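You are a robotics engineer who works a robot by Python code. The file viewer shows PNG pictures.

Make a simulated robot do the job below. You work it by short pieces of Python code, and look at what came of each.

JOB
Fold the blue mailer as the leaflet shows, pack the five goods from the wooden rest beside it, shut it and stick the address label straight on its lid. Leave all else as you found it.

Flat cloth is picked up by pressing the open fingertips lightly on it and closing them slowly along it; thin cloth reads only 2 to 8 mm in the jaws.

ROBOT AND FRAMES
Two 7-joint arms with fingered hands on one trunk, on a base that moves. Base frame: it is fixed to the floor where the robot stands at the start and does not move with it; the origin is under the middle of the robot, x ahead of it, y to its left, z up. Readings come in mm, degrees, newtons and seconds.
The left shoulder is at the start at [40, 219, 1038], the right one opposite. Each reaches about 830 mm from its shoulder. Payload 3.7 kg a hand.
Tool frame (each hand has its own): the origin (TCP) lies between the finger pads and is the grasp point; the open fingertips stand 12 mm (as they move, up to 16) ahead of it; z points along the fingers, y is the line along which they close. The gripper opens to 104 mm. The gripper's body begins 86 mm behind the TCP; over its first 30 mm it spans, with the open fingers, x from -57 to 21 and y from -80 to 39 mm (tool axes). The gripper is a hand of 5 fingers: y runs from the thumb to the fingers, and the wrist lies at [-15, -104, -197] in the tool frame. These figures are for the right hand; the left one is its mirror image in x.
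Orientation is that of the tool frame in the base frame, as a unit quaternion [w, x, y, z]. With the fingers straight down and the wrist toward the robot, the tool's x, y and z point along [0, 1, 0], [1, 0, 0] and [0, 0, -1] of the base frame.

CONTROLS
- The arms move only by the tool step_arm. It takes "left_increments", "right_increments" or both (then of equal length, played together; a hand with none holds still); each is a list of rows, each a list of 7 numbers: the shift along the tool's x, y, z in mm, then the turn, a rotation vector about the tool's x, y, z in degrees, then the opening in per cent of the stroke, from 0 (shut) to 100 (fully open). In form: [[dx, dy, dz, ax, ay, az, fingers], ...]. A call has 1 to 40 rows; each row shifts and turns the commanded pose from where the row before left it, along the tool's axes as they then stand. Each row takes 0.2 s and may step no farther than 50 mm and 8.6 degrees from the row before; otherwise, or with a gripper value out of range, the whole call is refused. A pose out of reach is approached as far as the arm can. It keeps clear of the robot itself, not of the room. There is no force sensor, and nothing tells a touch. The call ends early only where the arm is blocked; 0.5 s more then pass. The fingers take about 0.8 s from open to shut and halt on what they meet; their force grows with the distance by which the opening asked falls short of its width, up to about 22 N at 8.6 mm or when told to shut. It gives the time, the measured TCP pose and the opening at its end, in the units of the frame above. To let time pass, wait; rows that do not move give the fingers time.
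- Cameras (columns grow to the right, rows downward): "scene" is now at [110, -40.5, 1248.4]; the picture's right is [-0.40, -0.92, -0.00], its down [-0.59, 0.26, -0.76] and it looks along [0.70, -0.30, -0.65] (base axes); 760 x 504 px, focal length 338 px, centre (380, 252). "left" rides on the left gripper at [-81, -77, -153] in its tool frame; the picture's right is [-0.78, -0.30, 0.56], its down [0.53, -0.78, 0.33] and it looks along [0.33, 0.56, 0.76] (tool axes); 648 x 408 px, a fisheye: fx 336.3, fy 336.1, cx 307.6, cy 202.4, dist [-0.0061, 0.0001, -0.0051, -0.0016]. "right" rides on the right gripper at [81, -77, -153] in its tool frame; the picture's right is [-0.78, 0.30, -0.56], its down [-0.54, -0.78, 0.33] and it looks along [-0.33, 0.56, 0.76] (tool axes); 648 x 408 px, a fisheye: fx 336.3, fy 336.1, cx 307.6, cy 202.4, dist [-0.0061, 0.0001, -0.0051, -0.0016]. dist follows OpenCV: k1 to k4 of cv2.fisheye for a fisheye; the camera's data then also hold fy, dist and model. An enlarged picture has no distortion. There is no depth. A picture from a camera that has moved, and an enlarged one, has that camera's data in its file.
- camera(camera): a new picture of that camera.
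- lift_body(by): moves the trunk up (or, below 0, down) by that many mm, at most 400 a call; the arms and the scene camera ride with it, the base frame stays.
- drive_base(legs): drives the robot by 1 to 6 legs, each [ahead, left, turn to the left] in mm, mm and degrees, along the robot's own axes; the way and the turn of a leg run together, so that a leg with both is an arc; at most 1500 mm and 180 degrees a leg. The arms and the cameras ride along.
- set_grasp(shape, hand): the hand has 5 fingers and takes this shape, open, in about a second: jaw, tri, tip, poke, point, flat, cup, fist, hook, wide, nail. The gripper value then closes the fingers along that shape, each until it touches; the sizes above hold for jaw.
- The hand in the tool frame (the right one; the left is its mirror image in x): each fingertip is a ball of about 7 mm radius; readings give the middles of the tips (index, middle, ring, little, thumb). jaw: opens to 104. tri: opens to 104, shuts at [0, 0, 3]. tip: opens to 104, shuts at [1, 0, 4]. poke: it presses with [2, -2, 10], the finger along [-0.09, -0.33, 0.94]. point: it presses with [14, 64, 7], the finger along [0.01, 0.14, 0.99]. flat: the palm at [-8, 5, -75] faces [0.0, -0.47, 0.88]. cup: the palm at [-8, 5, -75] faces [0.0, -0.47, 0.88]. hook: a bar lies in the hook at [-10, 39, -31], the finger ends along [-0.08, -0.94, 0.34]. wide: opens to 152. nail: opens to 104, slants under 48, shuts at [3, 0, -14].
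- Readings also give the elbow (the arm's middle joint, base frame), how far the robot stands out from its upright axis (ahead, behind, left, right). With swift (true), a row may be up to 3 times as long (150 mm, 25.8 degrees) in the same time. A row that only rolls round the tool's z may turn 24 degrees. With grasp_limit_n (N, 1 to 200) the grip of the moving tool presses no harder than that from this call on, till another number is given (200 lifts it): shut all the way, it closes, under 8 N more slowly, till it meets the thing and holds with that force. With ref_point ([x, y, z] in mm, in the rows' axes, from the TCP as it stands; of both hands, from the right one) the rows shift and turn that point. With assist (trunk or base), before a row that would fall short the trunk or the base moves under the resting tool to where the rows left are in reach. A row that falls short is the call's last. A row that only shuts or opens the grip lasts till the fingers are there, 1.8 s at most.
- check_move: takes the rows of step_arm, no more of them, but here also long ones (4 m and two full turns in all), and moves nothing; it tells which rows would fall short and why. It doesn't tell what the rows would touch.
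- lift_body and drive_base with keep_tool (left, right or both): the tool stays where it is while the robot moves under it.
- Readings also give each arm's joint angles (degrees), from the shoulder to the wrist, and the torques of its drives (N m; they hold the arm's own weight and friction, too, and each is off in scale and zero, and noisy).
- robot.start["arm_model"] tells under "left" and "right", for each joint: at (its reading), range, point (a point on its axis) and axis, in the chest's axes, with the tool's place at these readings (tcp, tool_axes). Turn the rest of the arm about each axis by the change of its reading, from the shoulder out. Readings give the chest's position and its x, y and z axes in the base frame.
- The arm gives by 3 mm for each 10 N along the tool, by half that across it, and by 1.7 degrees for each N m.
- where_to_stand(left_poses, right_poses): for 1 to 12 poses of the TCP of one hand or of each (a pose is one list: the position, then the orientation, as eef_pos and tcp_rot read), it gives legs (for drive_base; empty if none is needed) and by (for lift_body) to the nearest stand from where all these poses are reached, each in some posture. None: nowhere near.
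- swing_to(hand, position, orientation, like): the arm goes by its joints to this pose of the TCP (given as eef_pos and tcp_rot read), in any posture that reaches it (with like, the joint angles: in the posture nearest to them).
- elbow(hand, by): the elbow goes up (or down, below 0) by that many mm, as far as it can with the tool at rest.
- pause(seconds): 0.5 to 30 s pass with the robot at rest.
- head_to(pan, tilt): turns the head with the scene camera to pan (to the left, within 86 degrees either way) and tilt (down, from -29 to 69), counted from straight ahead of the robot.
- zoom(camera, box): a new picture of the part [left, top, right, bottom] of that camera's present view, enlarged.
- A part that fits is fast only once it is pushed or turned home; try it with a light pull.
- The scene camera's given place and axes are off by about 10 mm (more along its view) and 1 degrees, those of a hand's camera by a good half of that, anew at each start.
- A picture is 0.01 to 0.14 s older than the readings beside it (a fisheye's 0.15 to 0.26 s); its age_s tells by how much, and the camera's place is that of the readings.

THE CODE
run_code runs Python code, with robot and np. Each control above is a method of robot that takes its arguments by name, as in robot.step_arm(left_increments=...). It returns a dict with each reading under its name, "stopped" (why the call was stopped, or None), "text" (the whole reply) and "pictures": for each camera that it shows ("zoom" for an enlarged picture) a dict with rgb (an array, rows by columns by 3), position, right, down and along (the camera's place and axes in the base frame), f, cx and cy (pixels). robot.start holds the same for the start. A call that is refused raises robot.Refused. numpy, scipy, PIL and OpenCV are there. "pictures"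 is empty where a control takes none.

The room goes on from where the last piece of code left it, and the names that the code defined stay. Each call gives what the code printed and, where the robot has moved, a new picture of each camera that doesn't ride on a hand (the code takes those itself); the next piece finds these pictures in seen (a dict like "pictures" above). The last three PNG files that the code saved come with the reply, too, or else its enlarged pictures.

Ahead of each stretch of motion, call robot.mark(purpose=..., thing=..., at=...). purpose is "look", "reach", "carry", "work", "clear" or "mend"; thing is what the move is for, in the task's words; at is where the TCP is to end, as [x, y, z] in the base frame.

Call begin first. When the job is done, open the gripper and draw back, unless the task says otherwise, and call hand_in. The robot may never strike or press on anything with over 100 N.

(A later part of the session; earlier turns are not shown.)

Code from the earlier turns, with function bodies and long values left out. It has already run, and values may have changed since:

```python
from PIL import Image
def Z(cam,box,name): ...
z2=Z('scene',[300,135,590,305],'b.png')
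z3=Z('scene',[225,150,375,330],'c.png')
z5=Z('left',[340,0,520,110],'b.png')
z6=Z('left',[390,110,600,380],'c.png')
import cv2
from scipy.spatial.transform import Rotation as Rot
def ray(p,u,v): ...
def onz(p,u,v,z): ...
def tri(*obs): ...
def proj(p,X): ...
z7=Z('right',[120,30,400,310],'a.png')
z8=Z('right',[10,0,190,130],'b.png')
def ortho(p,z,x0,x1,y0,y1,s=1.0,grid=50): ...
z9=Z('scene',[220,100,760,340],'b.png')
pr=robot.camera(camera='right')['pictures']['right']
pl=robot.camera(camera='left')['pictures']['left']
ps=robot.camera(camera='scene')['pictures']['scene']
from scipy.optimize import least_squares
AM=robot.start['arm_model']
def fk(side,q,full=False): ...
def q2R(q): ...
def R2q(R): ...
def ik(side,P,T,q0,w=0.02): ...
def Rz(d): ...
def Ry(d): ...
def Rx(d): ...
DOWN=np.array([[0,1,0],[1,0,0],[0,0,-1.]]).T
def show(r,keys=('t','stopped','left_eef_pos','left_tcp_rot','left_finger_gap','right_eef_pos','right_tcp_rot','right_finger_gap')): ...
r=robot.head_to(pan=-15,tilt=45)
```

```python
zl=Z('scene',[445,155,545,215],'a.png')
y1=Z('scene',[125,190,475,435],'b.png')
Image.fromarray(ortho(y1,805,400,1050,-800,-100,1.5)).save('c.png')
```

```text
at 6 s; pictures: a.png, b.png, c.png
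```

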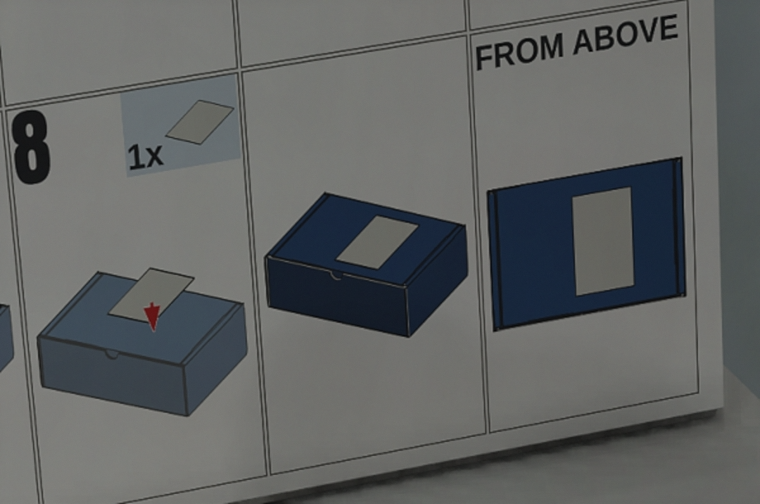

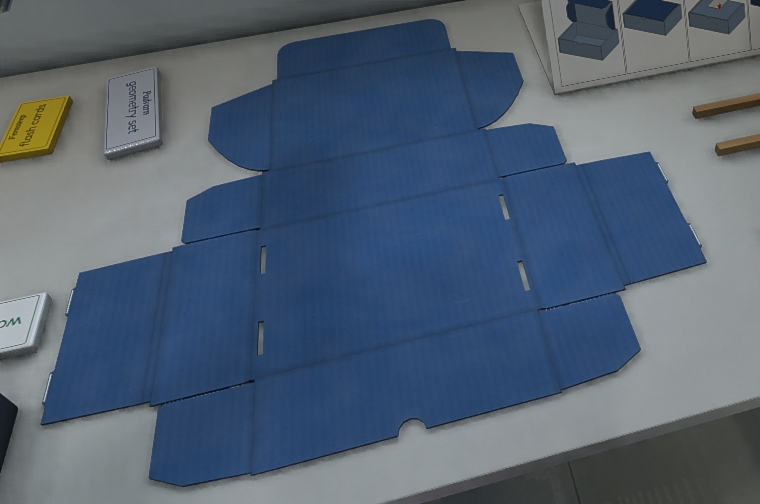

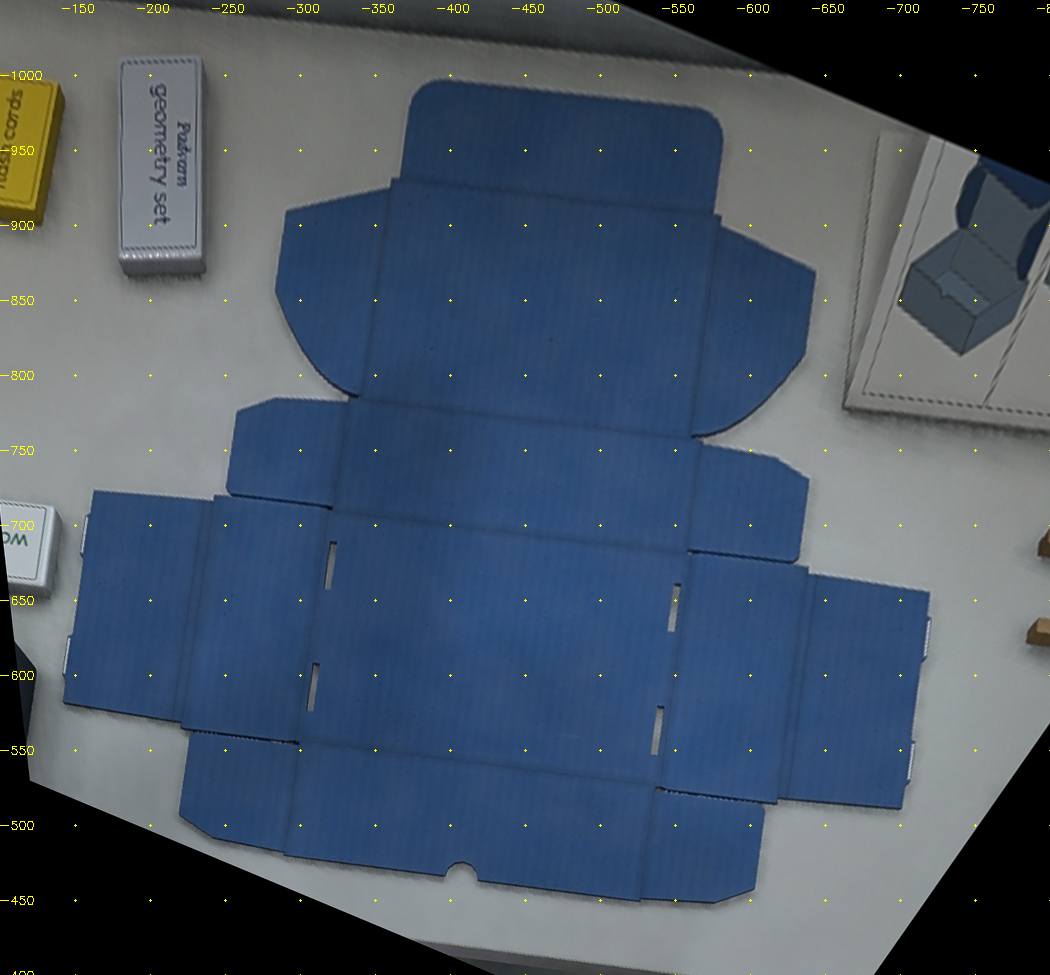

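```python
def C(cam,name=None):
    p=robot.camera(camera=cam)['pictures'][cam]
    if name: Image.fromarray(p['rgb']).save(name)
    return p
pl1=C('left','a.png');pr1=C('right','b.png');ps1=C('scene')
```

```text
at 6 s; pictures: a.png, b.png
```

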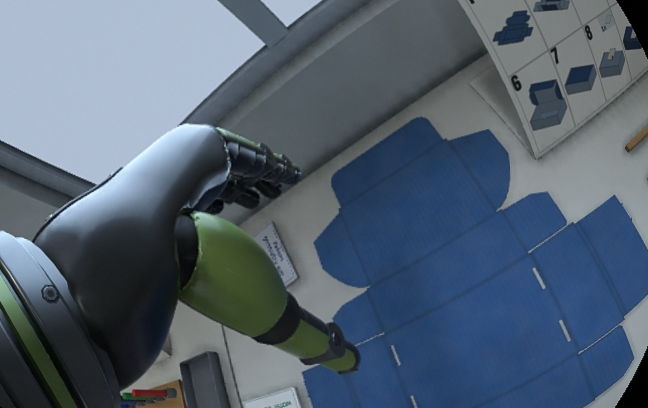

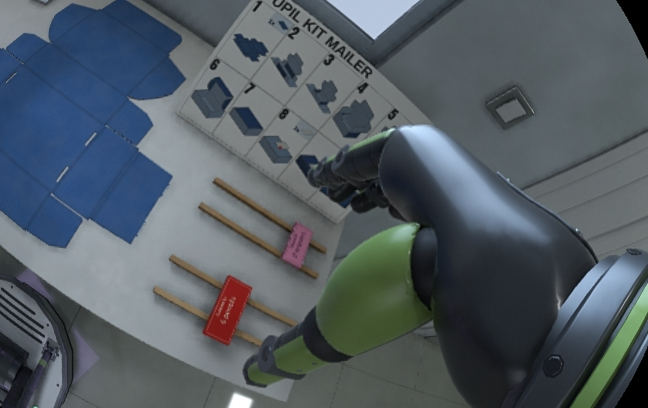

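```python
def ZZ(cam,box): return robot.zoom(camera=cam,box=box)['pictures']['zoom']
yl=ZZ('left',[300,100,648,408]); yr=ZZ('right',[0,0,200,260])
y2=ZZ('scene',[125,270,335,435]); y3=ZZ('scene',[270,245,475,410]); y4=ZZ('scene',[195,190,400,315])
# corner list in the ortho picture of y1 at z=805 (pixels at 1.5 px/mm)
cor={'Lo_b':(94,491),'Lo_f':(64,703),'Ls_f':(181,728),'Ls_b':(215,496),'Ro_b':(929,592),'Ro_f':(902,808),'Rs_b':(808,567),'Rs_f':(777,803),
'eFL1':(180,815),'eFL2':(212,837),'eFR1':(755,889),'eFR2':(715,902),'eBL1':(237,411),'eBL2':(276,398),'eBR1':(808,479),'eBR2':(778,458),
'dL1':(287,211),'dL2':(276,290),'dR1':(815,272),'dR2':(805,353),'notch':(461,862),'sLb1':(333,542),'sLb2':(328,589),'sLf1':(316,663),'sLf2':(310,711),
'sRb1':(677,584),'sRb2':(671,631),'sRf1':(660,706),'sRf2':(655,754),'tL':(420,88),'tR':(714,116),'lidL':(392,179),'lidR':(720,215),'fwL':(285,855),'fwR':(641,900)}
corW={k:np.array([1050-v/1.5,-100-u/1.5,805]) for k,(u,v) in cor.items()}
def blue(p):
    if 'bl' not in p:
        a=p['rgb'].astype(np.float32);p['bl']=np.clip((a[...,2]-a[...,0]-12)/35,0,1)
    return p['bl']
def patch(p,c,h,s=3):
    g=np.arange(-h*s,h*s+1)/s
    Y,X=np.meshgrid(g,g)
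    P=np.stack([c[0]+X.ravel(),c[1]+Y.ravel(),np.full(X.size,c[2])],1)
    uv=proj(p,P).reshape(X.shape+(2,)).astype(np.float32)
    return cv2.remap(blue(p),uv[...,0],uv[...,1],cv2.INTER_LINEAR,borderValue=0.5)
views={'y1':(y1,'s',1),'y2':(y2,'s',1),'y3':(y3,'s',1),'y4':(y4,'s',1),'yl':(yl,'l',1),'yr':(yr,'r',1),'z2':(z2,'s',0),'z3':(z3,'s',0),'z7':(z7,'r',0),'z5':(z5,'l',0),'z6':(z6,'l',0),'z8':(z8,'r',0)}
obs=[]
for vn,(p,cam,st) in views.items():
    res={}
    for k,c in corW.items():
        uv=proj(p,c)[0];H_,W_=p['rgb'].shape[:2]
        if not(25<uv[0]<W_-25 and 25<uv[1]<H_-25):continue
        h=12 if k[0]=='s' else 16
        t=patch(y1,c,h);S=patch(p,c,h+26)
        m=cv2.matchTemplate(S,t,cv2.TM_CCOEFF_NORMED)
        i,j=np.unravel_index(m.argmax(),m.shape)
        d=np.array([i/3-26,j/3-26,0])
        if m.max()>0.85:
            res[k]=d[:2].round(1).tolist();obs.append((vn,k,proj(p,c+d)[0]))
    print(vn,res)
```

```text
y1 {'Lo_b': [23.0, -17.7], 'Lo_f': [0.0, 0.0], 'Ls_f': [0.0, 0.0], 'Ls_b': [0.0, 0.0], 'Ro_b': [0.0, 0.0], 'Ro_f': [0.0, 0.0], 'Rs_b': [0.0, 0.0], 'Rs_f': [0.0, 0.0], 'eFL1': [17.7, 21.7], 'eFR1': [0.0, 0.0], 'eFR2': [0.0, 0.0], 'eBL1': [24.0, 5.7], 'eBL2': [0.0, 0.0], 'eBR1': [0.0, 0.0], 'eBR2': [0.0, 0.0], 'dL1': [0.0, 0.0], 'dL2': [0.0, 0.0], 'dR1': [0.0, 0.0], 'dR2': [0.0, 0.0], 'notch': [0.0, 0.0], 'sLb1': [0.0, 0.0], 'sLb2': [0.0, 0.0], 'sLf1': [0.0, 0.0], 'sLf2': [0.0, 0.0], 'sRb1': [0.0, 0.0], 'sRb2': [0.0, 0.0], 'sRf1': [0.0, 0.0], 'sRf2': [0.0, 0.0], 'tL': [14.7, 23.0], 'lidL': [0.0, 0.0], 'lidR': [0.0, 0.0], 'fwL': [0.0, 0.0], 'fwR': [0.0, 0.0]}
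y2 {'Lo_b': [0.0, 0.0], 'Lo_f': [0.0, 0.0], 'Ls_f': [0.0, 0.0], 'Ls_b': [18.7, 23.0], 'eFL1': [12.0, 18.0], 'eFL2': [0.0, 0.0], 'eBL1': [20.3, 12.3], 'eBL2': [0.0, -0.7], 'notch': [0.0, 0.0], 'sLb1': [0.7, -0.3], 'sLb2': [-0.7, 0.0], 'sLf1': [0.0, 0.0], 'sLf2': [-0.7, 0.0], 'fwL': [0.0, 0.0]}
y3 {'Ro_b': [0.0, 0.0], 'Ro_f': [0.0, 0.0], 'Rs_b': [-0.3, 0.0], 'Rs_f': [0.0, 0.0], 'eFR1': [0.0, 0.0], 'eFR2': [0.0, -0.3], 'notch': [0.0, 0.0], 'sRb1': [0.0, 0.0], 'sRb2': [-0.7, 0.0], 'sRf1': [0.0, 0.0], 'sRf2': [-0.3, 0.0], 'fwR': [0.0, -0.3]}
y4 {'eBL1': [24.3, -3.3], 'eBL2': [18.7, 6.3], 'eBR1': [-0.3, -0.3], 'eBR2': [-0.3, 0.0], 'dL1': [0.0, 0.0], 'dL2': [-0.3, 0.0], 'dR1': [-0.3, -0.7], 'dR2': [0.3, -0.7], 'sLb1': [0.7, -0.3], 'sRb1': [0.3, -0.3], 'sRb2': [-0.7, 0.0], 'tL': [0.0, 0.0], 'tR': [0.0, -0.7], 'lidL': [25.3, 13.0], 'lidR': [0.0, -0.7]}
yl {'Lo_b': [16.3, 6.7], 'Lo_f': [11.0, 6.3], 'Ls_f': [9.7, 3.7], 'Ls_b': [-21.3, -11.3], 'Ro_b': [5.0, -0.3], 'Ro_f': [3.3, 1.0], 'Rs_b': [6.3, -1.3], 'Rs_f': [4.0, 0.0], 'eFL1': [8.0, 4.3], 'eFL2': [7.3, 3.7], 'eFR1': [4.0, 0.3], 'eFR2': [4.0, 0.3], 'eBL1': [17.0, 2.0], 'eBL2': [16.0, 3.7], 'eBR1': [7.3, -1.7], 'eBR2': [8.3, -0.7], 'dL1': [20.3, 2.7], 'dL2': [18.3, 3.0], 'dR1': [10.3, -2.7], 'dR2': [9.0, -2.3], 'notch': [5.3, 1.0], 'sLb1': [11.3, 1.7], 'sLb2': [11.7, 1.7], 'sLf1': [9.0, 2.0], 'sLf2': [9.0, 2.0], 'sRb1': [7.0, -0.7], 'sRb2': [7.0, -0.7], 'sRf1': [6.0, -0.3], 'sRf2': [5.3, 0.0], 'tL': [21.0, 0.3], 'tR': [15.0, -2.7], 'lidL': [19.7, 0.7], 'lidR': [12.7, -2.7], 'fwL': [6.7, 2.0], 'fwR': [4.3, 0.3]}
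yr {'Ls_b': [9.7, 17.3], 'Ro_b': [2.0, 12.0], 'Ro_f': [-0.3, 13.3], 'Rs_b': [3.0, 12.0], 'Rs_f': [0.3, 13.3], 'eFR1': [-0.3, 13.3], 'eFR2': [-0.3, 13.3], 'eBL1': [11.7, 17.7], 'eBL2': [11.7, 17.0], 'eBR1': [5.0, 11.7], 'eBR2': [5.7, 12.7], 'dL1': [17.0, 17.3], 'dL2': [14.3, 17.3], 'dR2': [7.3, 10.7], 'notch': [1.3, 14.3], 'sLb1': [8.0, 15.7], 'sLb2': [6.0, 16.0], 'sLf1': [5.3, 15.7], 'sLf2': [3.7, 16.0], 'sRb1': [4.0, 12.7], 'sRb2': [2.7, 13.0], 'sRf1': [2.0, 13.3], 'sRf2': [1.3, 13.3], 'tL': [19.0, 15.3], 'tR': [14.7, 10.7], 'lidL': [16.3, 15.7], 'lidR': [11.0, 10.7], 'fwR': [0.0, 13.3]}
z2 {'Lo_b': [3.0, 7.7], 'Lo_f': [3.0, 6.7], 'Ls_f': [3.0, 5.0], 'Ls_b': [3.3, 6.3], 'Ro_b': [6.0, -5.7], 'Ro_f': [6.0, -7.3], 'Rs_b': [5.7, -2.7], 'Rs_f': [5.3, -5.0], 'eFL1': [3.7, 4.7], 'eFL2': [3.3, 4.0], 'eFR1': [5.0, -5.3], 'eFR2': [5.0, -5.0], 'eBL1': [3.0, 6.7], 'eBL2': [3.3, 6.0], 'eBR1': [5.7, -2.3], 'eBR2': [5.3, -2.3], 'dL1': [2.7, 7.7], 'dL2': [3.7, 7.3], 'dR1': [5.0, -0.3], 'dR2': [6.0, -1.0], 'notch': [4.3, -0.3], 'sLb1': [3.7, 4.3], 'sLb2': [4.0, 4.3], 'sLf1': [3.3, 3.7], 'sLf2': [4.3, 3.3], 'sRb1': [5.0, -1.3], 'sRb2': [5.7, -1.3], 'sRf1': [4.7, -2.0], 'sRf2': [5.3, -2.3], 'tL': [2.7, 7.0], 'tR': [3.7, 2.3], 'lidL': [3.0, 7.3], 'lidR': [4.7, 2.3], 'fwL': [3.7, 3.3], 'fwR': [4.7, -3.7]}
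z3 {'Lo_b': [2.7, 7.7], 'Lo_f': [3.0, 6.7], 'Ls_f': [3.0, 5.0], 'Ls_b': [3.3, 6.3], 'eFL1': [3.7, 4.7], 'eFL2': [3.3, 4.0], 'eBL1': [3.0, 6.7], 'eBL2': [3.3, 5.7], 'dL1': [2.7, 7.7], 'dL2': [4.0, 7.3], 'sLb1': [3.7, 4.3], 'sLb2': [3.7, 4.3], 'sLf1': [3.3, 3.7], 'sLf2': [4.0, 3.3], 'tL': [2.7, 7.0], 'lidL': [2.7, 7.3], 'fwL': [3.7, 3.3]}
z7 {'Lo_b': [10.7, 18.0], 'Lo_f': [6.0, 17.3], 'Ls_f': [4.7, 15.0], 'Ls_b': [9.3, 15.7], 'Rs_b': [3.3, 9.7], 'eFL1': [3.3, 15.0], 'eFL2': [2.7, 14.0], 'eBL1': [11.3, 15.7], 'eBL2': [11.3, 15.7], 'eBR2': [-19.0, 4.0], 'dL1': [16.0, 15.7], 'dL2': [14.0, 15.7], 'notch': [1.7, 12.0], 'sLb1': [7.3, 13.7], 'sLb2': [6.3, 13.7], 'sLf1': [5.0, 13.7], 'sLf2': [4.3, 13.7], 'sRb2': [3.0, 10.7], 'sRf1': [2.7, 10.7], 'sRf2': [1.7, 11.0], 'tL': [18.0, 13.7], 'tR': [13.3, 8.7], 'lidL': [15.7, 14.0], 'lidR': [10.7, 9.3], 'fwL': [2.7, 14.3], 'fwR': [0.7, 11.7]}
z5 {'Lo_b': [14.3, 4.3], 'dL1': [17.0, 3.0], 'dL2': [15.3, 2.7], 'lidL': [15.7, 3.0]}
z6 {'Lo_b': [14.7, 4.3], 'Lo_f': [11.0, 4.0], 'Ls_f': [9.3, 2.0]}
z8 {'Lo_f': [6.0, 17.7], 'Ls_f': [4.7, 15.3], 'eFL1': [3.3, 15.3]}
at 6 s; pictures: 039_zoom.png, 040_zoom.png, 041_zoom.png
```

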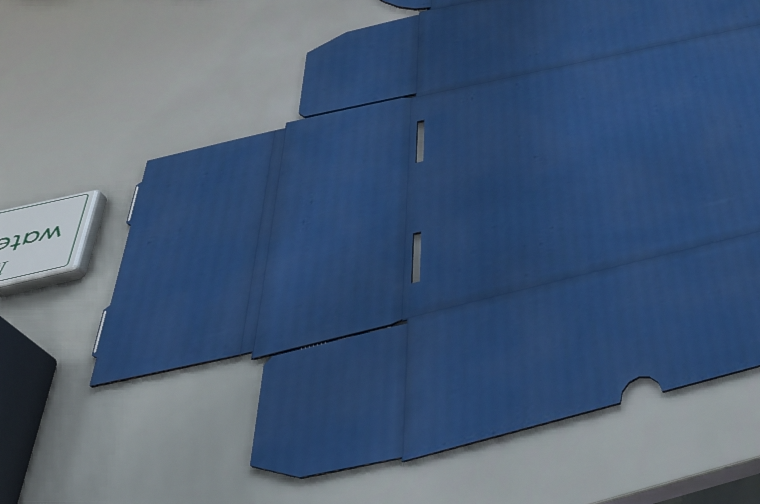

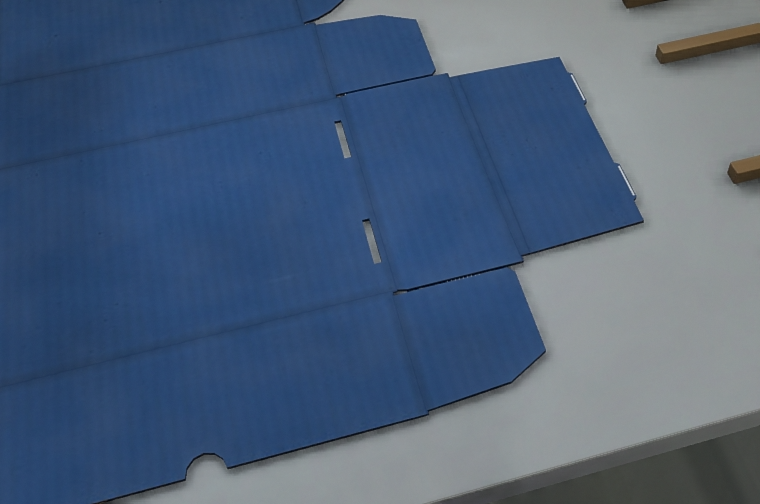

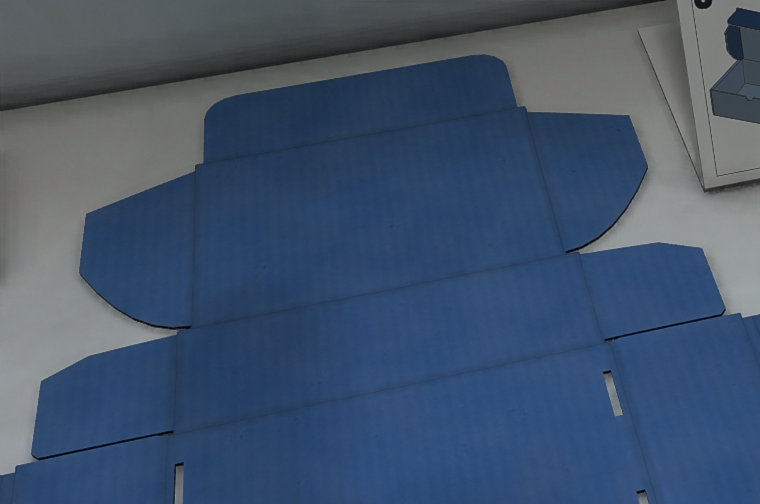

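```python
obs=[]
for vn,(p,cam,st) in views.items():
    for k,c in corW.items():
        uv=proj(p,c)[0];H_,W_=p['rgb'].shape[:2]
        if not(25<uv[0]<W_-25 and 25<uv[1]<H_-25):continue
        h=12 if k[0]=='s' else 16
        t=patch(y1,c,h);S=patch(p,c,h+26)
        m=cv2.matchTemplate(S,t,cv2.TM_SQDIFF)/t.size
        i,j=np.unravel_index(m.argmin(),m.shape)
        d=np.array([i/3-26,j/3-26,0])
        if m.min()<0.02 and not (vn in('yl','z7') and (d[0]<-5)): obs.append((vn,k,proj(p,c+d)[0]))
print(len(obs))
par={('s',0):ps,('s',1):ps1,('l',0):pl,('l',1):pl1,('r',0):pr,('r',1):pr1}
def axes(p): return np.array([p['right'],p['down'],p['along']]).T
def corr(p,parent,c):
    A=axes(parent);U,_,V=np.linalg.svd(A);A=U@V
    Rw=A@Rot.from_rotvec(np.radians(c[3:])).as_matrix()@A.T
    q={k:v for k,v in p.items()}
    q['position']=np.array(p['position'])+A@c[:3]
    for k in('right','down','along'):q[k]=Rw@np.array(p[k])
    return q
names=list(corW)
def unpack(x):
    return {'s':x[0:6],'l':x[6:12],'r':x[12:18]},x[18:21],x[21:].reshape(-1,3)
def resid(x):
    cc,bp,P=unpack(x);out=[]
    V={}
    for vn,(p,cam,st) in views.items():V[vn]=corr(p,par[(cam,st)],cc[cam])
    for vn,k,uv in obs:
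        X=P[names.index(k)]
        if views[vn][2]==0: X=Rz(bp[2])@X+np.array([bp[0],bp[1],0])
        q=V[vn];dist=np.linalg.norm(X-q['position'])
        out+=list((proj(q,X)[0]-uv)*dist/q['f']/0.4)
    out+=list(cc['s']/np.array([6,6,10,.6,.6,.6]))+list(cc['l']/np.array([3.5,3.5,5,.35,.35,.35]))+list(cc['r']/np.array([3.5,3.5,5,.35,.35,.35]))+list(bp/np.array([2,2,.15]))
    return np.array(out)
x0=np.r_[np.zeros(21),np.array([corW[k] for k in names]).ravel()]
sol=least_squares(resid,x0,loss='soft_l1',max_nfev=25)
cc,bp,P=unpack(sol.x)
np.set_printoptions(precision=2)
print(cc,bp,np.sqrt(np.mean(sol.fun**2)),np.abs(sol.fun).max())
np.set_printoptions(precision=1)
PT=dict(zip(names,P))
ctr=np.mean([PT[k] for k in names if k[0]=='s'],0)
bl=np.mean([PT[k] for k in names if k[:2]=='sL'],0)-np.mean([PT[k] for k in names if k[:2]=='sR'],0)
yaw0=np.degrees(np.arctan2(-bl[0],bl[1]));print(ctr,yaw0,bl)
for k in names:print(k,PT[k],Rz(-yaw0)@(PT[k]-ctr))
```

```text
218
{'s': array([ 8.25,  3.22,  2.36,  0.16, -0.63,  0.44]), 'l': array([ 3.2 ,  5.49,  3.21, -0.49,  0.48, -0.18]), 'r': array([ 5.9 ,  2.44,  9.88, -0.32, -0.17, -0.41])} [-0.06  3.08  0.16] 1.7232175545575434 10.729940870981846
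[ 617.4 -429.2  805.7] -7.489653295960238 [ 30.1 228.9  -0.4]
Lo_b [ 726.4 -161.   804. ] [ 73.  280.1  -1.8]
Lo_f [ 583.2 -141.8  804.2] [-71.5 280.6  -1.5]
Ls_f [ 565.5 -220.8  804.9] [-78.7 199.8  -0.8]
Ls_b [ 722.  -242.5  804.1] [ 79.3 198.8  -1.6]
Ro_b [ 652.6 -717.1  805.7] [  72.4 -280.8   -0.1]
Ro_f [ 508.1 -698.8  808.1] [ -73.3 -281.5    2.3]
Rs_b [ 669.9 -637.7  805.5] [  79.2 -199.9   -0.2]
Rs_f [ 512.1 -616.9  807.2] [ -80.  -199.8    1.5]
eFL1 [ 507.4 -220.2  805. ] [-136.3  192.9   -0.7]
eFL2 [ 492.2 -242.3  805.1] [-148.6  169.1   -0.6]
eFR1 [ 455.2 -601.4  807.4] [-138.4 -191.9    1.6]
eFR2 [ 446.8 -574.6  807.5] [-150.2 -166.4    1.8]
eBL1 [ 779.  -257.2  804. ] [137.7 191.7  -1.7]
eBL2 [ 787.3 -283.4  804.5] [149.4 166.7  -1.3]
eBR1 [ 728.8 -637.9  805.4] [ 137.6 -192.4   -0.3]
eBR2 [ 743.6 -617.3  805.1] [ 149.6 -170.    -0.7]
dL1 [ 914.5 -290.3  803.7] [276.4 176.5  -2. ]
dL2 [ 861.2 -282.7  803.4] [222.6 177.   -2.3]
dR1 [ 867.7 -642.9  804.6] [ 276.  -179.3   -1.1]
dR2 [ 813.6 -636.4  805. ] [ 221.5 -179.8   -0.7]
notch [ 473.8 -408.3  807.2] [-145.2    2.     1.5]
sLb1 [ 689.1 -322.4  805.3] [ 57.1 115.2  -0.4]
sLb2 [ 657.4 -318.6  805.3] [ 25.2 114.9  -0.4]
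sLf1 [ 607.8 -311.2  805.3] [-24.9 115.8  -0.4]
sLf2 [ 575.6 -306.9  806.1] [-57.4 115.9   0.4]
sRb1 [ 658.6 -551.2  806.2] [  56.7 -115.5    0.4]
sRb2 [ 628.  -547.2  805.2] [  25.9 -115.6   -0.5]
sRf1 [ 577.3 -539.8  806.2] [ -25.4 -114.8    0.5]
sRf2 [ 545.7 -536.6  806.1] [ -57.1 -115.8    0.4]
tL [ 994.4 -379.4  805.1] [367.2  98.5  -0.6]
tR [ 972.5 -576.1  805.1] [371.2 -99.4  -0.6]
lidL [ 934.3 -360.8  804.3] [305.2 109.2  -1.4]
lidR [ 906.5 -580.1  804.7] [ 306.3 -111.9   -1. ]
fwL [ 479.6 -290.9  805.7] [-154.7  119.2   -0. ]
fwR [ 448.  -527.4  807.3] [-155.2 -119.5    1.6]
at 6 s; pictures: none, as the robot has not moved
```

```python
CC={'scene':cc['s'].copy(),'left':cc['l'].copy(),'right':cc['r'].copy()}
def C(cam,name=None):
    p=robot.camera(camera=cam)['pictures'][cam]
    if name: Image.fromarray(p['rgb']).save(name)
    q=corr(p,p,CC[cam]);q['raw']=p;q['par']=p;q['cam']=cam;return q
def Z(cam,box,name=None):
    par_=robot.camera(camera=cam)['pictures'][cam]
    p=robot.zoom(camera=cam,box=[int(v) for v in box])['pictures']['zoom']
    if name: Image.fromarray(p['rgb']).save(name)
    q=corr(p,par_,CC[cam]);q['raw']=p;q['par']=par_;q['cam']=cam;return q
# table frame T: origin under the blank's first centre, a to the back, b to the left, z as base
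O=np.array([ctr[0],ctr[1],0.]);RB=Rz(yaw0)
def W(a,b=None,z=None):
    v=np.array([a,b,z],float) if b is not None else np.array(a,float)
    return v@RB.T+O
def B(X): return (np.array(X,float)-O)@RB
def orthoB(p,z,a0,a1,b0,b1,s=1.0,grid=50,gain=1.0):
    xs=np.arange(a1,a0,-1/s);ys=np.arange(b1,b0,-1/s)
    Y,X=np.meshgrid(ys,xs)
    P=W(np.stack([X.ravel(),Y.ravel(),np.full(X.size,z)],1))
    uv=proj(p,P).reshape(X.shape+(2,)).astype(np.float32)
    im=cv2.remap(np.ascontiguousarray(p['rgb']),uv[...,0],uv[...,1],cv2.INTER_CUBIC)
    im=np.clip(im.astype(np.float32)*gain,0,255).astype(np.uint8)
    if grid:
        for x in np.arange(np.ceil(a0/grid)*grid,a1,grid):
            r=int(round((a1-x)*s));cv2.putText(im,str(int(x)),(2,r+4),0,0.4,(255,255,0),1)
            for y in np.arange(np.ceil(b0/grid)*grid,b1,grid):
                cv2.circle(im,(int(round((b1-y)*s)),r),1,(255,255,0),-1)
        for y in np.arange(np.ceil(b0/grid)*grid,b1,grid):
            c=int(round((b1-y)*s));cv2.putText(im,str(int(y)),(c-15,12),0,0.4,(255,255,0),1)
    return im
def sv(im,n): Image.fromarray(im).save(n)
cy1=corr(y1,ps1,CC['scene']);cy3=corr(y3,ps1,CC['scene']);cy4=corr(y4,ps1,CC['scene']);cps1=corr(ps1,ps1,CC['scene'])
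sv(orthoB(cy3,805.7,-170,170,-300,0,3,20,1.6),'a.png')
sv(orthoB(cy4,805.7,60,390,-200,200,2.5,20,1.6),'b.png')
cz9=corr(z9,ps,CC['scene'])
sv(orthoB(cps1,803,-260,480,-720,560,0.9,50),'c.png')
```

```text
at 6 s; pictures: a.png, b.png, c.png
```

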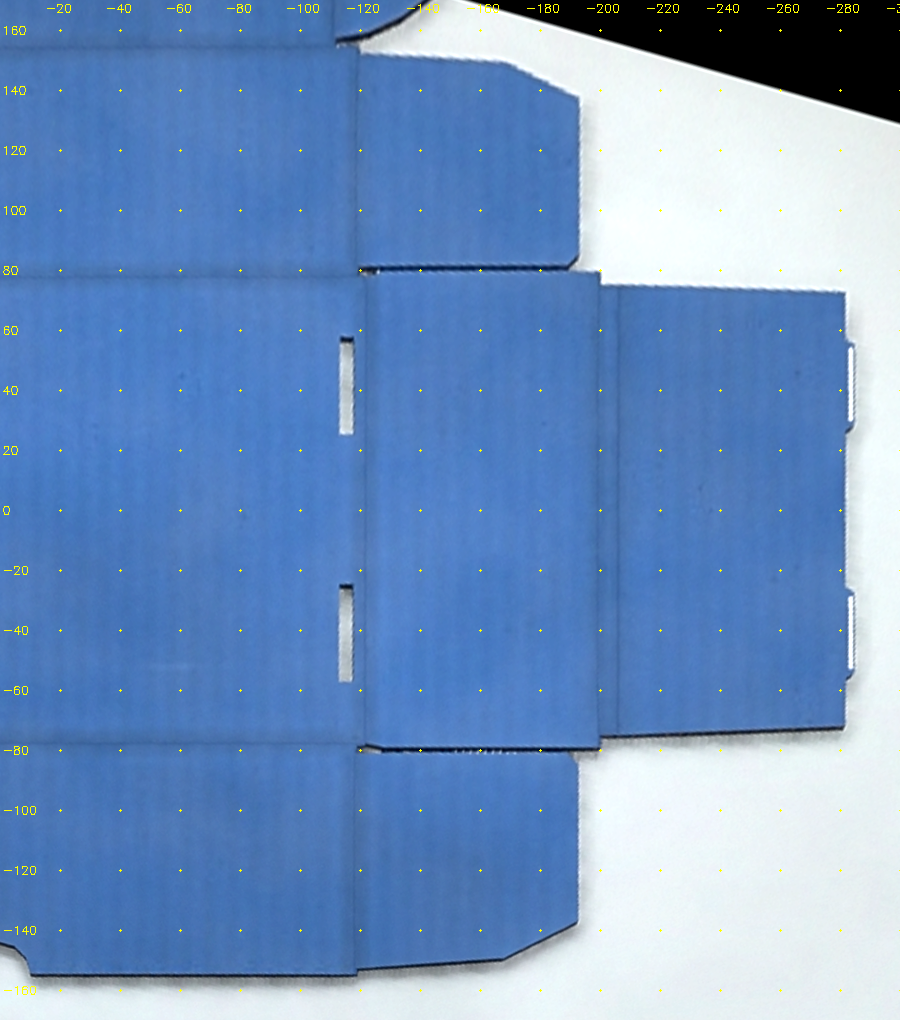

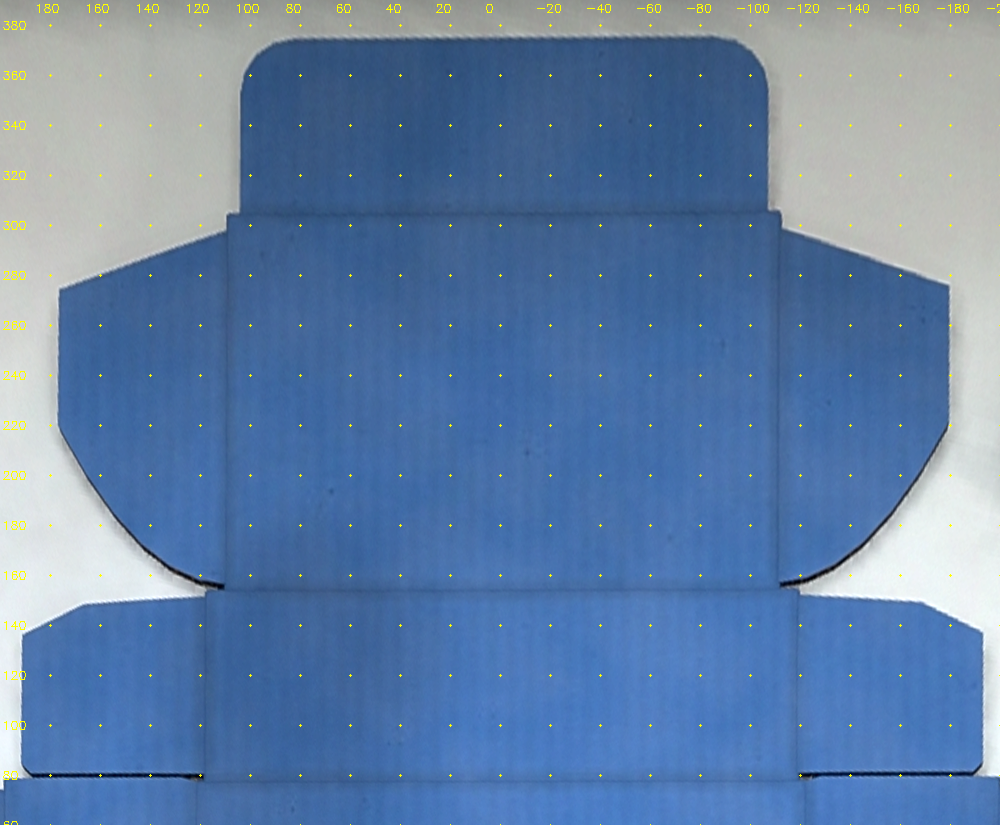

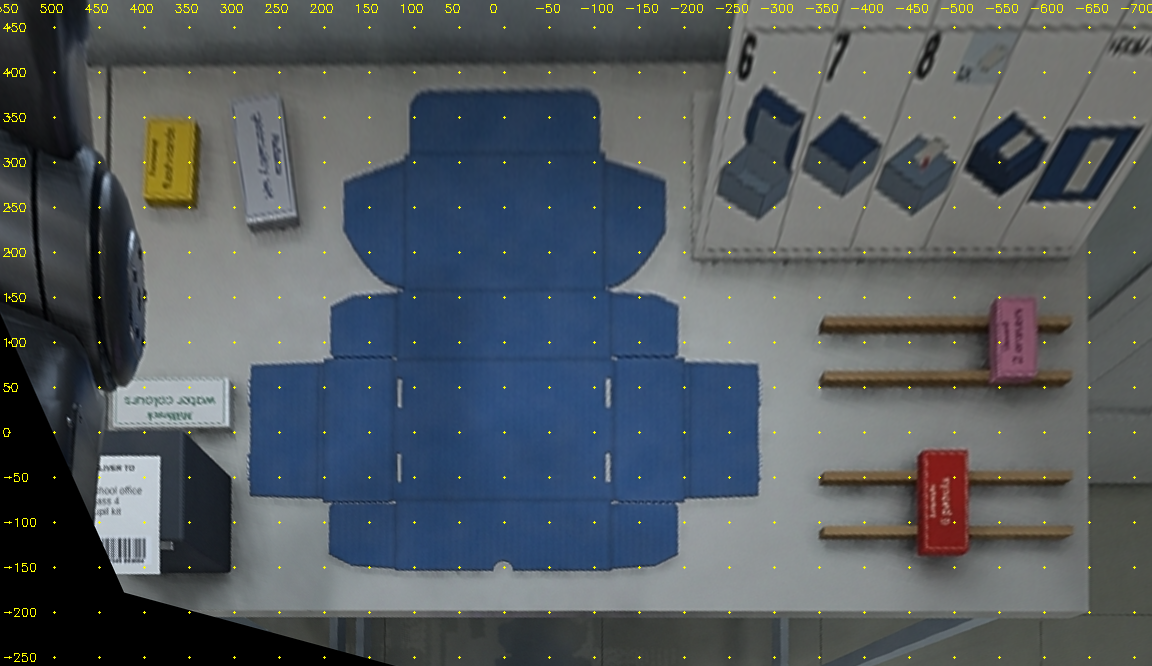

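```python
st=robot.pause(seconds=0.5) if False else r
def tips(r,side):
    return np.array(r[side+'_eef_pos'])+np.array(r[side+'_fingertips'])@q2R(r[side+'_tcp_rot']).T
def mk(p,X,name,rad=7,gain=1.8):
    im=np.clip(p['rgb'].astype(np.float32)*gain,0,255).astype(np.uint8).copy()
    for x in np.atleast_2d(X):
        u,v=proj(p,x)[0];d=(x-p['position'])@p['along']
        cv2.circle(im,(int(u),int(v)),max(1,int(rad*p['f']/d)),(255,0,0),1)
    sv(im,name)
p=Z('scene',[560,0,760,160]);mk(p,tips(r,'right'),'a.png')
p=Z('right',[230,300,340,405]);mk(p,tips(r,'right'),'b.png')
p=Z('scene',[150,20,290,170]);mk(p,tips(r,'left'),'c.png')
```

```text
at 6 s; pictures: a.png, b.png, c.png
```

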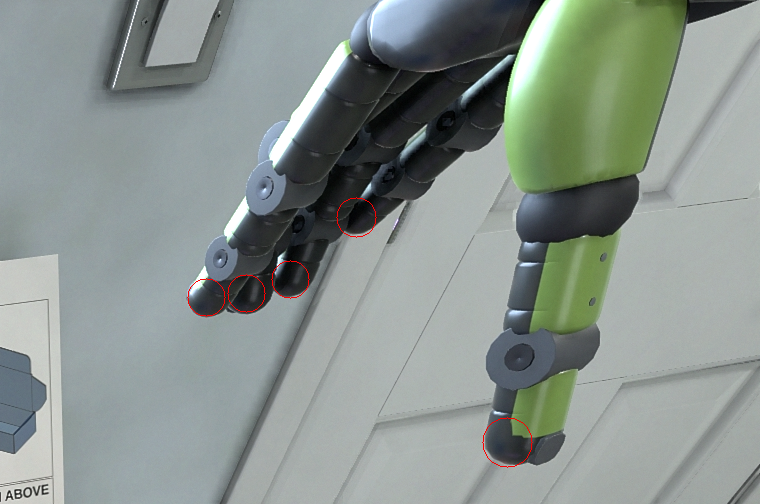

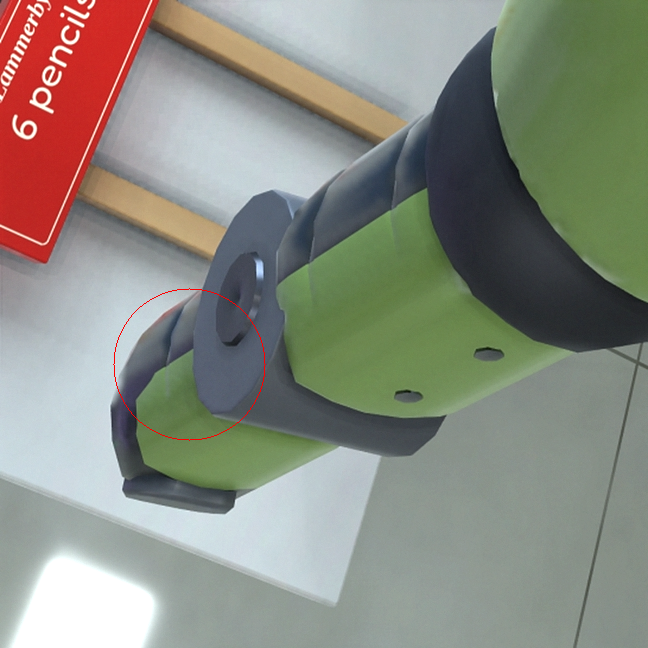

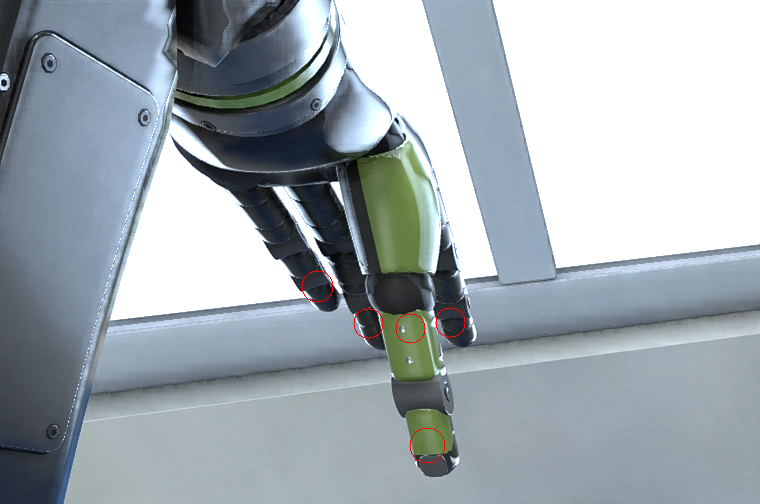

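```python
from scipy.spatial.transform import Slerp
last=r
SIDES=('left','right')
def ori(yaw=0,pitch=0,roll=0):
    # table frame: yaw to the left, pitch swings the fingers forward from straight down, roll about the heading
    return Rz(yaw)@Rx(roll)@Ry(-pitch)@DOWN
def meas(side,r=None):
    r=r or last
    return B(r[side+'_eef_pos']),RB.T@q2R(r[side+'_tcp_rot'])
cmd={s:[*meas(s),100.] for s in SIDES}
def sync(s): cmd[s][0],cmd[s][1]=meas(s)
def tipsB(side,r=None):
    r=r or last
    P,R=meas(side,r);return P+np.array(r[side+'_fingertips'])@R.T
def seg(p0,p1,v=40,w=8,n=None):
    ang=np.degrees(Rot.from_matrix(p0[1].T@p1[1]).magnitude())
    n=n or max(1,int(np.ceil(max(np.linalg.norm(p1[0]-p0[0])/v,ang/w)-1e-6)))
    sl=Slerp([0,1],Rot.from_matrix([p0[1],p1[1]]))
    return [[p0[0]+(p1[0]-p0[0])*k/n,sl(k/n).as_matrix(),p0[2]+(p1[2]-p0[2])*k/n] for k in range(1,n+1)]
def path(side,wps,start=None):
    # wps: (P,R,grip,v[,n]); None keeps the last value
    cur=start or cmd[side];out=[]
    for w in wps:
        w=list(w)+[None]*(5-len(w))
        nx=[np.array(w[0],float) if w[0] is not None else cur[0],w[1] if w[1] is not None else cur[1],w[2] if w[2] is not None else cur[2]]
        out+=seg(cur,nx,v=w[3] or 40,n=w[4]);cur=nx
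    return out
def flow(side,wps,v=42,w=7.5,start=None,n=None):
    # smooth curve through the waypoints, turning and opening on the way
    from scipy.interpolate import PchipInterpolator
    cur=start or cmd[side];L=[cur]
    for q in wps:
        q=list(q)+[None]*3
        L.append([np.array(q[0],float) if q[0] is not None else L[-1][0],q[1] if q[1] is not None else L[-1][1],q[2] if q[2] is not None else L[-1][2]])
    T=[0]
    for a,b in zip(L,L[1:]):T.append(T[-1]+max(np.linalg.norm(b[0]-a[0])/v,np.degrees(Rot.from_matrix(a[1].T@b[1]).magnitude())/w,0.3))
    f=PchipInterpolator(T,np.array([l[0] for l in L]));sl=Slerp(T,Rot.from_matrix([l[1] for l in L]))
    n=max(n or 0,int(np.ceil(T[-1])))
    while True:
        ts=np.linspace(0,T[-1],n+1);Ps=f(ts)
        if np.linalg.norm(np.diff(Ps,axis=0),axis=1).max()<49:break
        n+=1
    return [[f(t),sl(min(t,T[-1])).as_matrix(),float(np.interp(t,T,[l[2] for l in L]))] for t in ts[1:]]
def rows(side,ps):
    cur=cmd[side];out=[]
    for p in ps:
        d=cur[1].T@(p[0]-cur[0]);rv=np.degrees(Rot.from_matrix(cur[1].T@p[1]).as_rotvec())
        out.append([*map(float,d),*map(float,rv),float(np.clip(p[2],0,100))]);cur=p
    return out
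def pad(L,R_):
    n=max(len(L or []),len(R_ or []))
    return [(x+[x[-1]]*(n-len(x))) if x else None for x in (L,R_)],n
def chk(L=None,R=None):
    (L,R),n=pad(L,R);kw={}
    st=max(1,int(np.ceil(n/40)))
    for s,x in zip(SIDES,(L,R)):
        if x: kw[s+'_increments']=rows(s,x[::-1][::st][::-1])
    t=robot.check_move(**kw)['text'];print('check',n,':',t[:700])
def rep():
    for s in SIDES:
        P,R=meas(s)
        print(s,'P',P,'err',P-cmd[s][0],'rot',np.degrees(Rot.from_matrix(R@cmd[s][1].T).as_rotvec()),'gap',last[s+'_finger_gap'],'q',np.array(last[s+'_joint angles']).round(0))
def go(L=None,R=None,quiet=False,**k):
    global last
    (L,R),n=pad(L,R)
    for i in range(0,n,40):
        kw={}
        for s,x in zip(SIDES,(L,R)):
            if x: kw[s+'_increments']=rows(s,x[i:i+40])
        last=robot.step_arm(**kw,**k)
        for s,x in zip(SIDES,(L,R)):
            if x: cmd[s]=list(x[i:i+40][-1])
        if last['stopped']:
            print('STOPPED',last['stopped'],last['text'][:400]);rep();raise RuntimeError('stopped')
    if not quiet:
        print('t',last['t'],'|',[l for l in last['text'].split('\n') if ':' not in l[:32] or 'short' in l][:4]);rep()
def mark(purpose,thing,at): robot.mark(purpose=purpose,thing=thing,at=[float(v) for v in W(at)])
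ZB=805.7;ZT=802.6
print(cmd)
L=flow('left',[([20,45,930],ori(-50),20),([15,40,840],None,15)])
R_=flow('right',[([-200,-170,960],ori(15,35),60),([-185,-70,865],ori(15,35),40)])
chk(L,R_)
```

```text
{'left': [array([  93.4,   30. , 1140. ]), array([[ 0.,  1., -0.],
       [ 1., -0.,  0.],
       [ 0., -0., -1.]]), 100.0], 'right': [array([-128.6, -375.1, 1205.2]), array([[ 0.,  1., -0.],
       [ 1., -0.,  0.],
       [ 0., -0., -1.]]), 100.0]}
check 12 : right hand would fall short: row 3, 4, 5, 6, 7, 8, 9, 10, 11, 12 (row 3: joint 4 at its end (1 is at the shoulder); short by 3.0 mm and 0.0 degrees; the last pose is in reach with the trunk moved by 50.0 mm; with assist the robot looks for a place from which the rows are in reach)
left fingertips at the last pose, as now bent (base frame): [[664.0, -444.0, 838.0], [679.0, -435.0, 837.0], [694.0, -427.0, 841.0], [705.0, -416.0, 860.0], [606.0, -342.0, 839.0]]
right fingertips at the last pose, as now bent (base frame): [[471.0, -461.0, 897.0], [475.0, -477.0, 897.0], [475.0, -494.0, 900.0], [464.0, -511.0, 915.0], [376.0, -479.0, 831.0]]
at 6 s; pictures: scene
```

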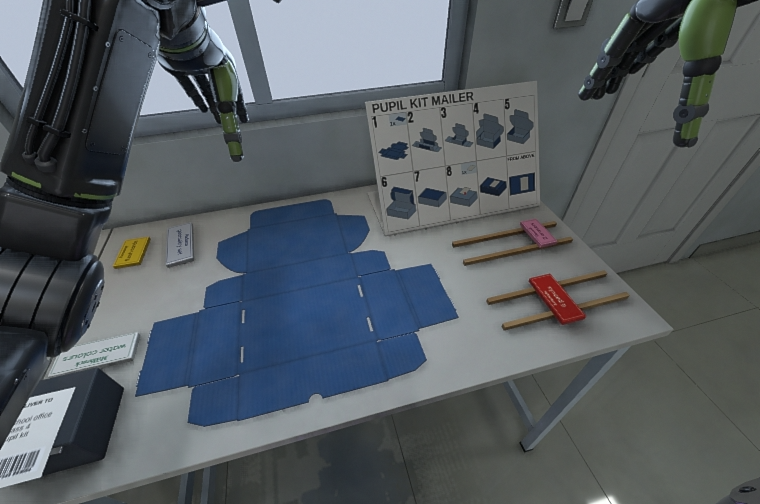

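```python
def chest():
    return B(last['chest position']),RB.T@np.array(last['chest axes']).T
def wrist(side,p): return p[0]+p[1]@np.array([15 if side=='left' else -15,-104.4,-197.3])
def wd(side,ps):
    c,A=chest();sh=c+A@np.array([38.8,221 if side=='left' else -217.3,0.5])
    return np.array([np.linalg.norm(wrist(side,p)-sh) for p in ps]).round(0)
print(chest())
R_=flow('right',[([-120,-230,1000],ori(0,5),60),([-150,-100,880],ori(0,28),40),([-160,-75,850],ori(0,35),35)])
print(wd('right',R_),wd('left',L))
chk(L,R_)
```

```text
(array([-497.1,  -18.3, 1148. ]), array([[ 1.,  0.,  0.],
       [-0.,  1., -0.],
       [-0.,  0.,  1.]]))
[342. 312. 285. 260. 240. 225. 208. 191. 188. 199. 225. 264.] [485. 462. 444. 431. 424. 424. 428. 430. 438.]
check 12 : right hand would fall short: row 6, 7, 8, 9, 10, 11, 12 (row 6: joint 4 at its end (1 is at the shoulder); short by 10.0 mm and 0.0 degrees; another posture of the arm reaches the last pose; with assist the robot looks for a place from which the rows are in reach)
left fingertips at the last pose, as now bent (base frame): [[664.0, -444.0, 838.0], [679.0, -435.0, 837.0], [694.0, -427.0, 841.0], [705.0, -416.0, 860.0], [606.0, -342.0, 839.0]]
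right fingertips at the last pose, as now bent (base frame): [[497.0, -482.0, 882.0], [496.0, -499.0, 882.0], [491.0, -515.0, 885.0], [477.0, -528.0, 899.0], [400.0, -475.0, 816.0]]
at 6 s; pictures: scene
```

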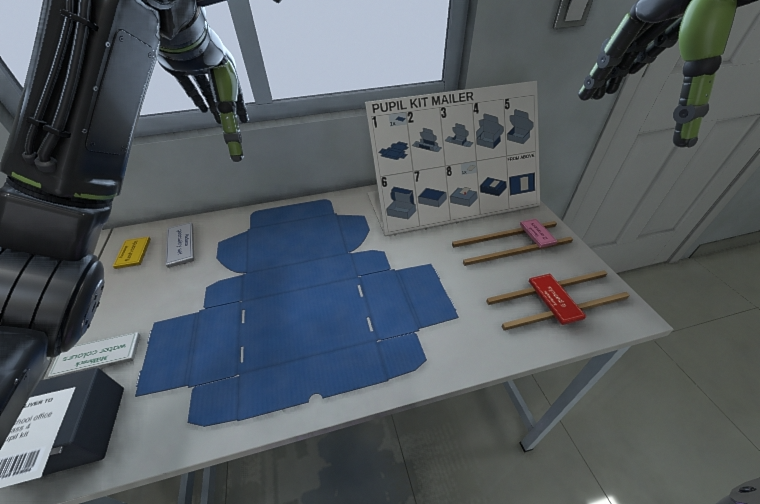

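```python
L=flow('left',[([30,60,930],ori(-50),20),([25,60,835],None,15)],n=13)
R_=flow('right',[([-80,-220,1010],ori(0,0),60),([-95,-120,905],ori(0,14),40),([-150,-80,850],ori(0,30),35)])
print(wd('right',R_))
chk(L,R_)
if 'short' not in robot.check_move(right_increments=rows('right',R_))['text']:
    mark('reach','front wall of the mailer',[-150,-80,850])
    last=robot.set_grasp(shape='nail',hand='right');print(last['right_fingertips'])
    go(L,R_)
    print(last['right_fingertips'],last['left_fingertips']);print(tipsB('right'),tipsB('left'))
    p=C('right','a.png');p=C('left','b.png')
```

```text
[352. 333. 316. 302. 291. 282. 266. 253. 248. 249. 247. 257.]
check 13 : right hand would fall short: row 10, 11, 12 (row 10: joint 1, 2 at its end (1 is at the shoulder); short by 27.0 mm and 3.0 degrees; another posture of the arm reaches the last pose; with assist the robot looks for a place from which the rows are in reach)
left fingertips at the last pose, as now bent (base frame): [[677.0, -425.0, 833.0], [691.0, -417.0, 832.0], [706.0, -409.0, 836.0], [717.0, -398.0, 855.0], [619.0, -323.0, 834.0]]
right fingertips at the last pose, as now bent (base frame): [[508.0, -488.0, 877.0], [507.0, -505.0, 877.0], [503.0, -522.0, 881.0], [490.0, -535.0, 896.0], [406.0, -481.0, 820.0]]
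at 6 s; pictures: scene
```

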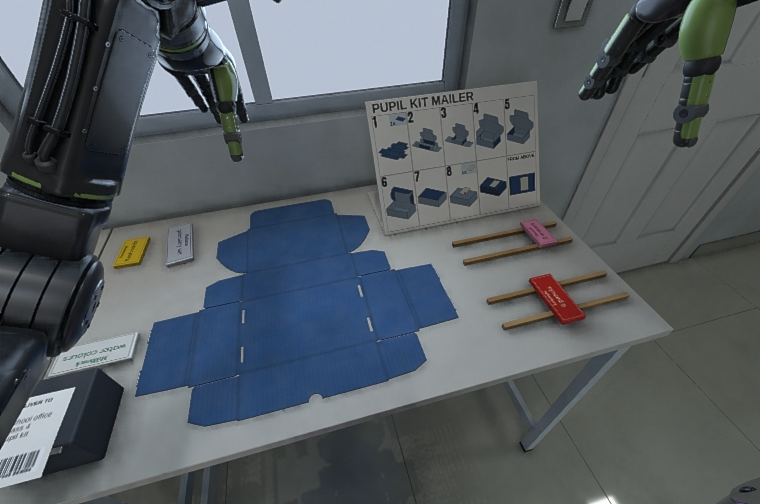

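```python
def tochest(p):
    c,A=chest();return A.T@(p[0]-c),A.T@p[1]
rng=np.random.default_rng(0)
def postures(side,p,N=40):
    P,T=tochest(p);rg=np.array(AM[side]['range']);S=[]
    for i in range(N):
        q,e=ik(side,P,T,rng.uniform(rg[:,0],rg[:,1]))
        if e<0.5 and all(np.abs(q-s[1]).max()>15 for s in S):
            S.append((np.minimum(q-rg[:,0],rg[:,1]-q).min(),q,fk(side,q,True)[2][3]))
    S.sort(key=lambda s:-s[0]);return S
for nm,p in [('now',cmd['right']),('mid',R_[7]),('end',R_[-1]),('fold',[np.array([-50,-80,880]),ori(0,20)]),('dust',[np.array([230,-185,825]),ori(70,30)]),('side',[np.array([0,-280,825]),ori(90,30)])]:
    print(nm)
    for m,q,e in postures('right',p)[:7]:print('  ',round(m),q.round(0),e.round(0))
```

```text
now
   25 [   5.  110.   34.  112.  -74.   84. -147.] [  45. -512.  120.]
   22 [ 18. 125.  10. 112. 118. -68.  26.] [  -1. -474.  184.]
   18 [ 148.   77. -101.  112.   98.  -97.   35.] [  89. -522.   75.]
   17 [-36. 103.  83. 112.  97. -98.  35.] [  92. -522.   72.]
   13 [ 129.   77.  -79.  112.   95. -102.   36.] [ 106. -522.   60.]
   8 [ 110.   76.  -57.  112.   92. -107.   36.] [ 125. -520.   45.]
   6 [ -60.  103.  111.  112.   94. -104.   36.] [ 114. -522.   53.]
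mid
   5 [ 120.   46. -125.  139. -133.   71.  -76.] [ 247. -432.  108.]
   5 [ 122.   44. -127.  139.   47.  -69.  105.] [ 247. -428.  116.]
   5 [ 80.  52. -81. 139.  43. -91.  84.] [ 247. -455.  -33.]
   5 [ -58.  136.   52.  139. -133.   69.  -74.] [ 247. -427.  118.]
   2 [-46. 145.  38. 139.  47. -59. 116.] [ 241. -389.  177.]
   2 [ 137.   32. -145.  139. -134.   56.  -60.] [ 238. -375.  191.]
   2 [  39.   32.  -35.  139.   25. -113.   51.] [ 225. -376. -202.]
end
   6 [  25.   30.  -82.  138.  -38. -100.   74.] [ 163. -361. -254.]
   6 [  41.   30.  -97.  138.  -31. -108.   87.] [ 225. -361. -213.]
   6 [  9.  26. -67. 138. -44. -89.  62.] [  93. -342. -286.]
   6 [  28.   31.  -85.  138.  143.  101. -104.] [ 173. -362. -249.]
   6 [ -21.    5.  -41.  138.  132.   61. -145.] [ -59. -232. -301.]
   6 [-25.  -0. -37. 138. -47. -56.  29.] [ -81. -203. -293.]
   2 [-38. -21. -28. 138. -36. -38.   2.] [-128.  -95. -241.]
fold
   16 [ 103.   19. -131.  128.   24.  -84.  130.] [ 339. -304.   59.]
   16 [ 62.  32. -88. 128.   6. -96.  89.] [ 286. -370. -127.]
   16 [ 36.  26. -61. 128.  -7. -96.  64.] [ 220. -341. -229.]
   16 [  9.   0. -33. 128. -24. -85.  26.] [ 104. -210. -310.]
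   2 [  17.   11.  -41.  128.  162.   90. -141.] [ 143. -265. -295.]
   2 [  89.   27. -116.  128. -162.   90.  -66.] [ 329. -346.  -11.]
dust
side
   36 [ 65.  49. -86.  52. -24.  79.  70.] [ 241. -444.  -92.]
   26 [ 47.  43. -42.  52. 124. -89. -98.] [ 225. -423. -154.]
   25 [ 45.  42. -37.  52. -59.  90.  83.] [ 224. -419. -160.]
   19 [  83.   45. -128.   52.    7.   77.   56.] [ 270. -432.  -39.]
   16 [ 40.  34. -15.  52. -78.  99.  87.] [ 226. -389. -190.]
   11 [  39.   29.   -5.   52.   92. -104.  -93.] [ 230. -371. -201.]
   6 [ 87.   9. 138.  52.  96. 109.  32.] [ 349. -278.  -31.]
at 6 s; pictures: none, as the robot has not moved
```

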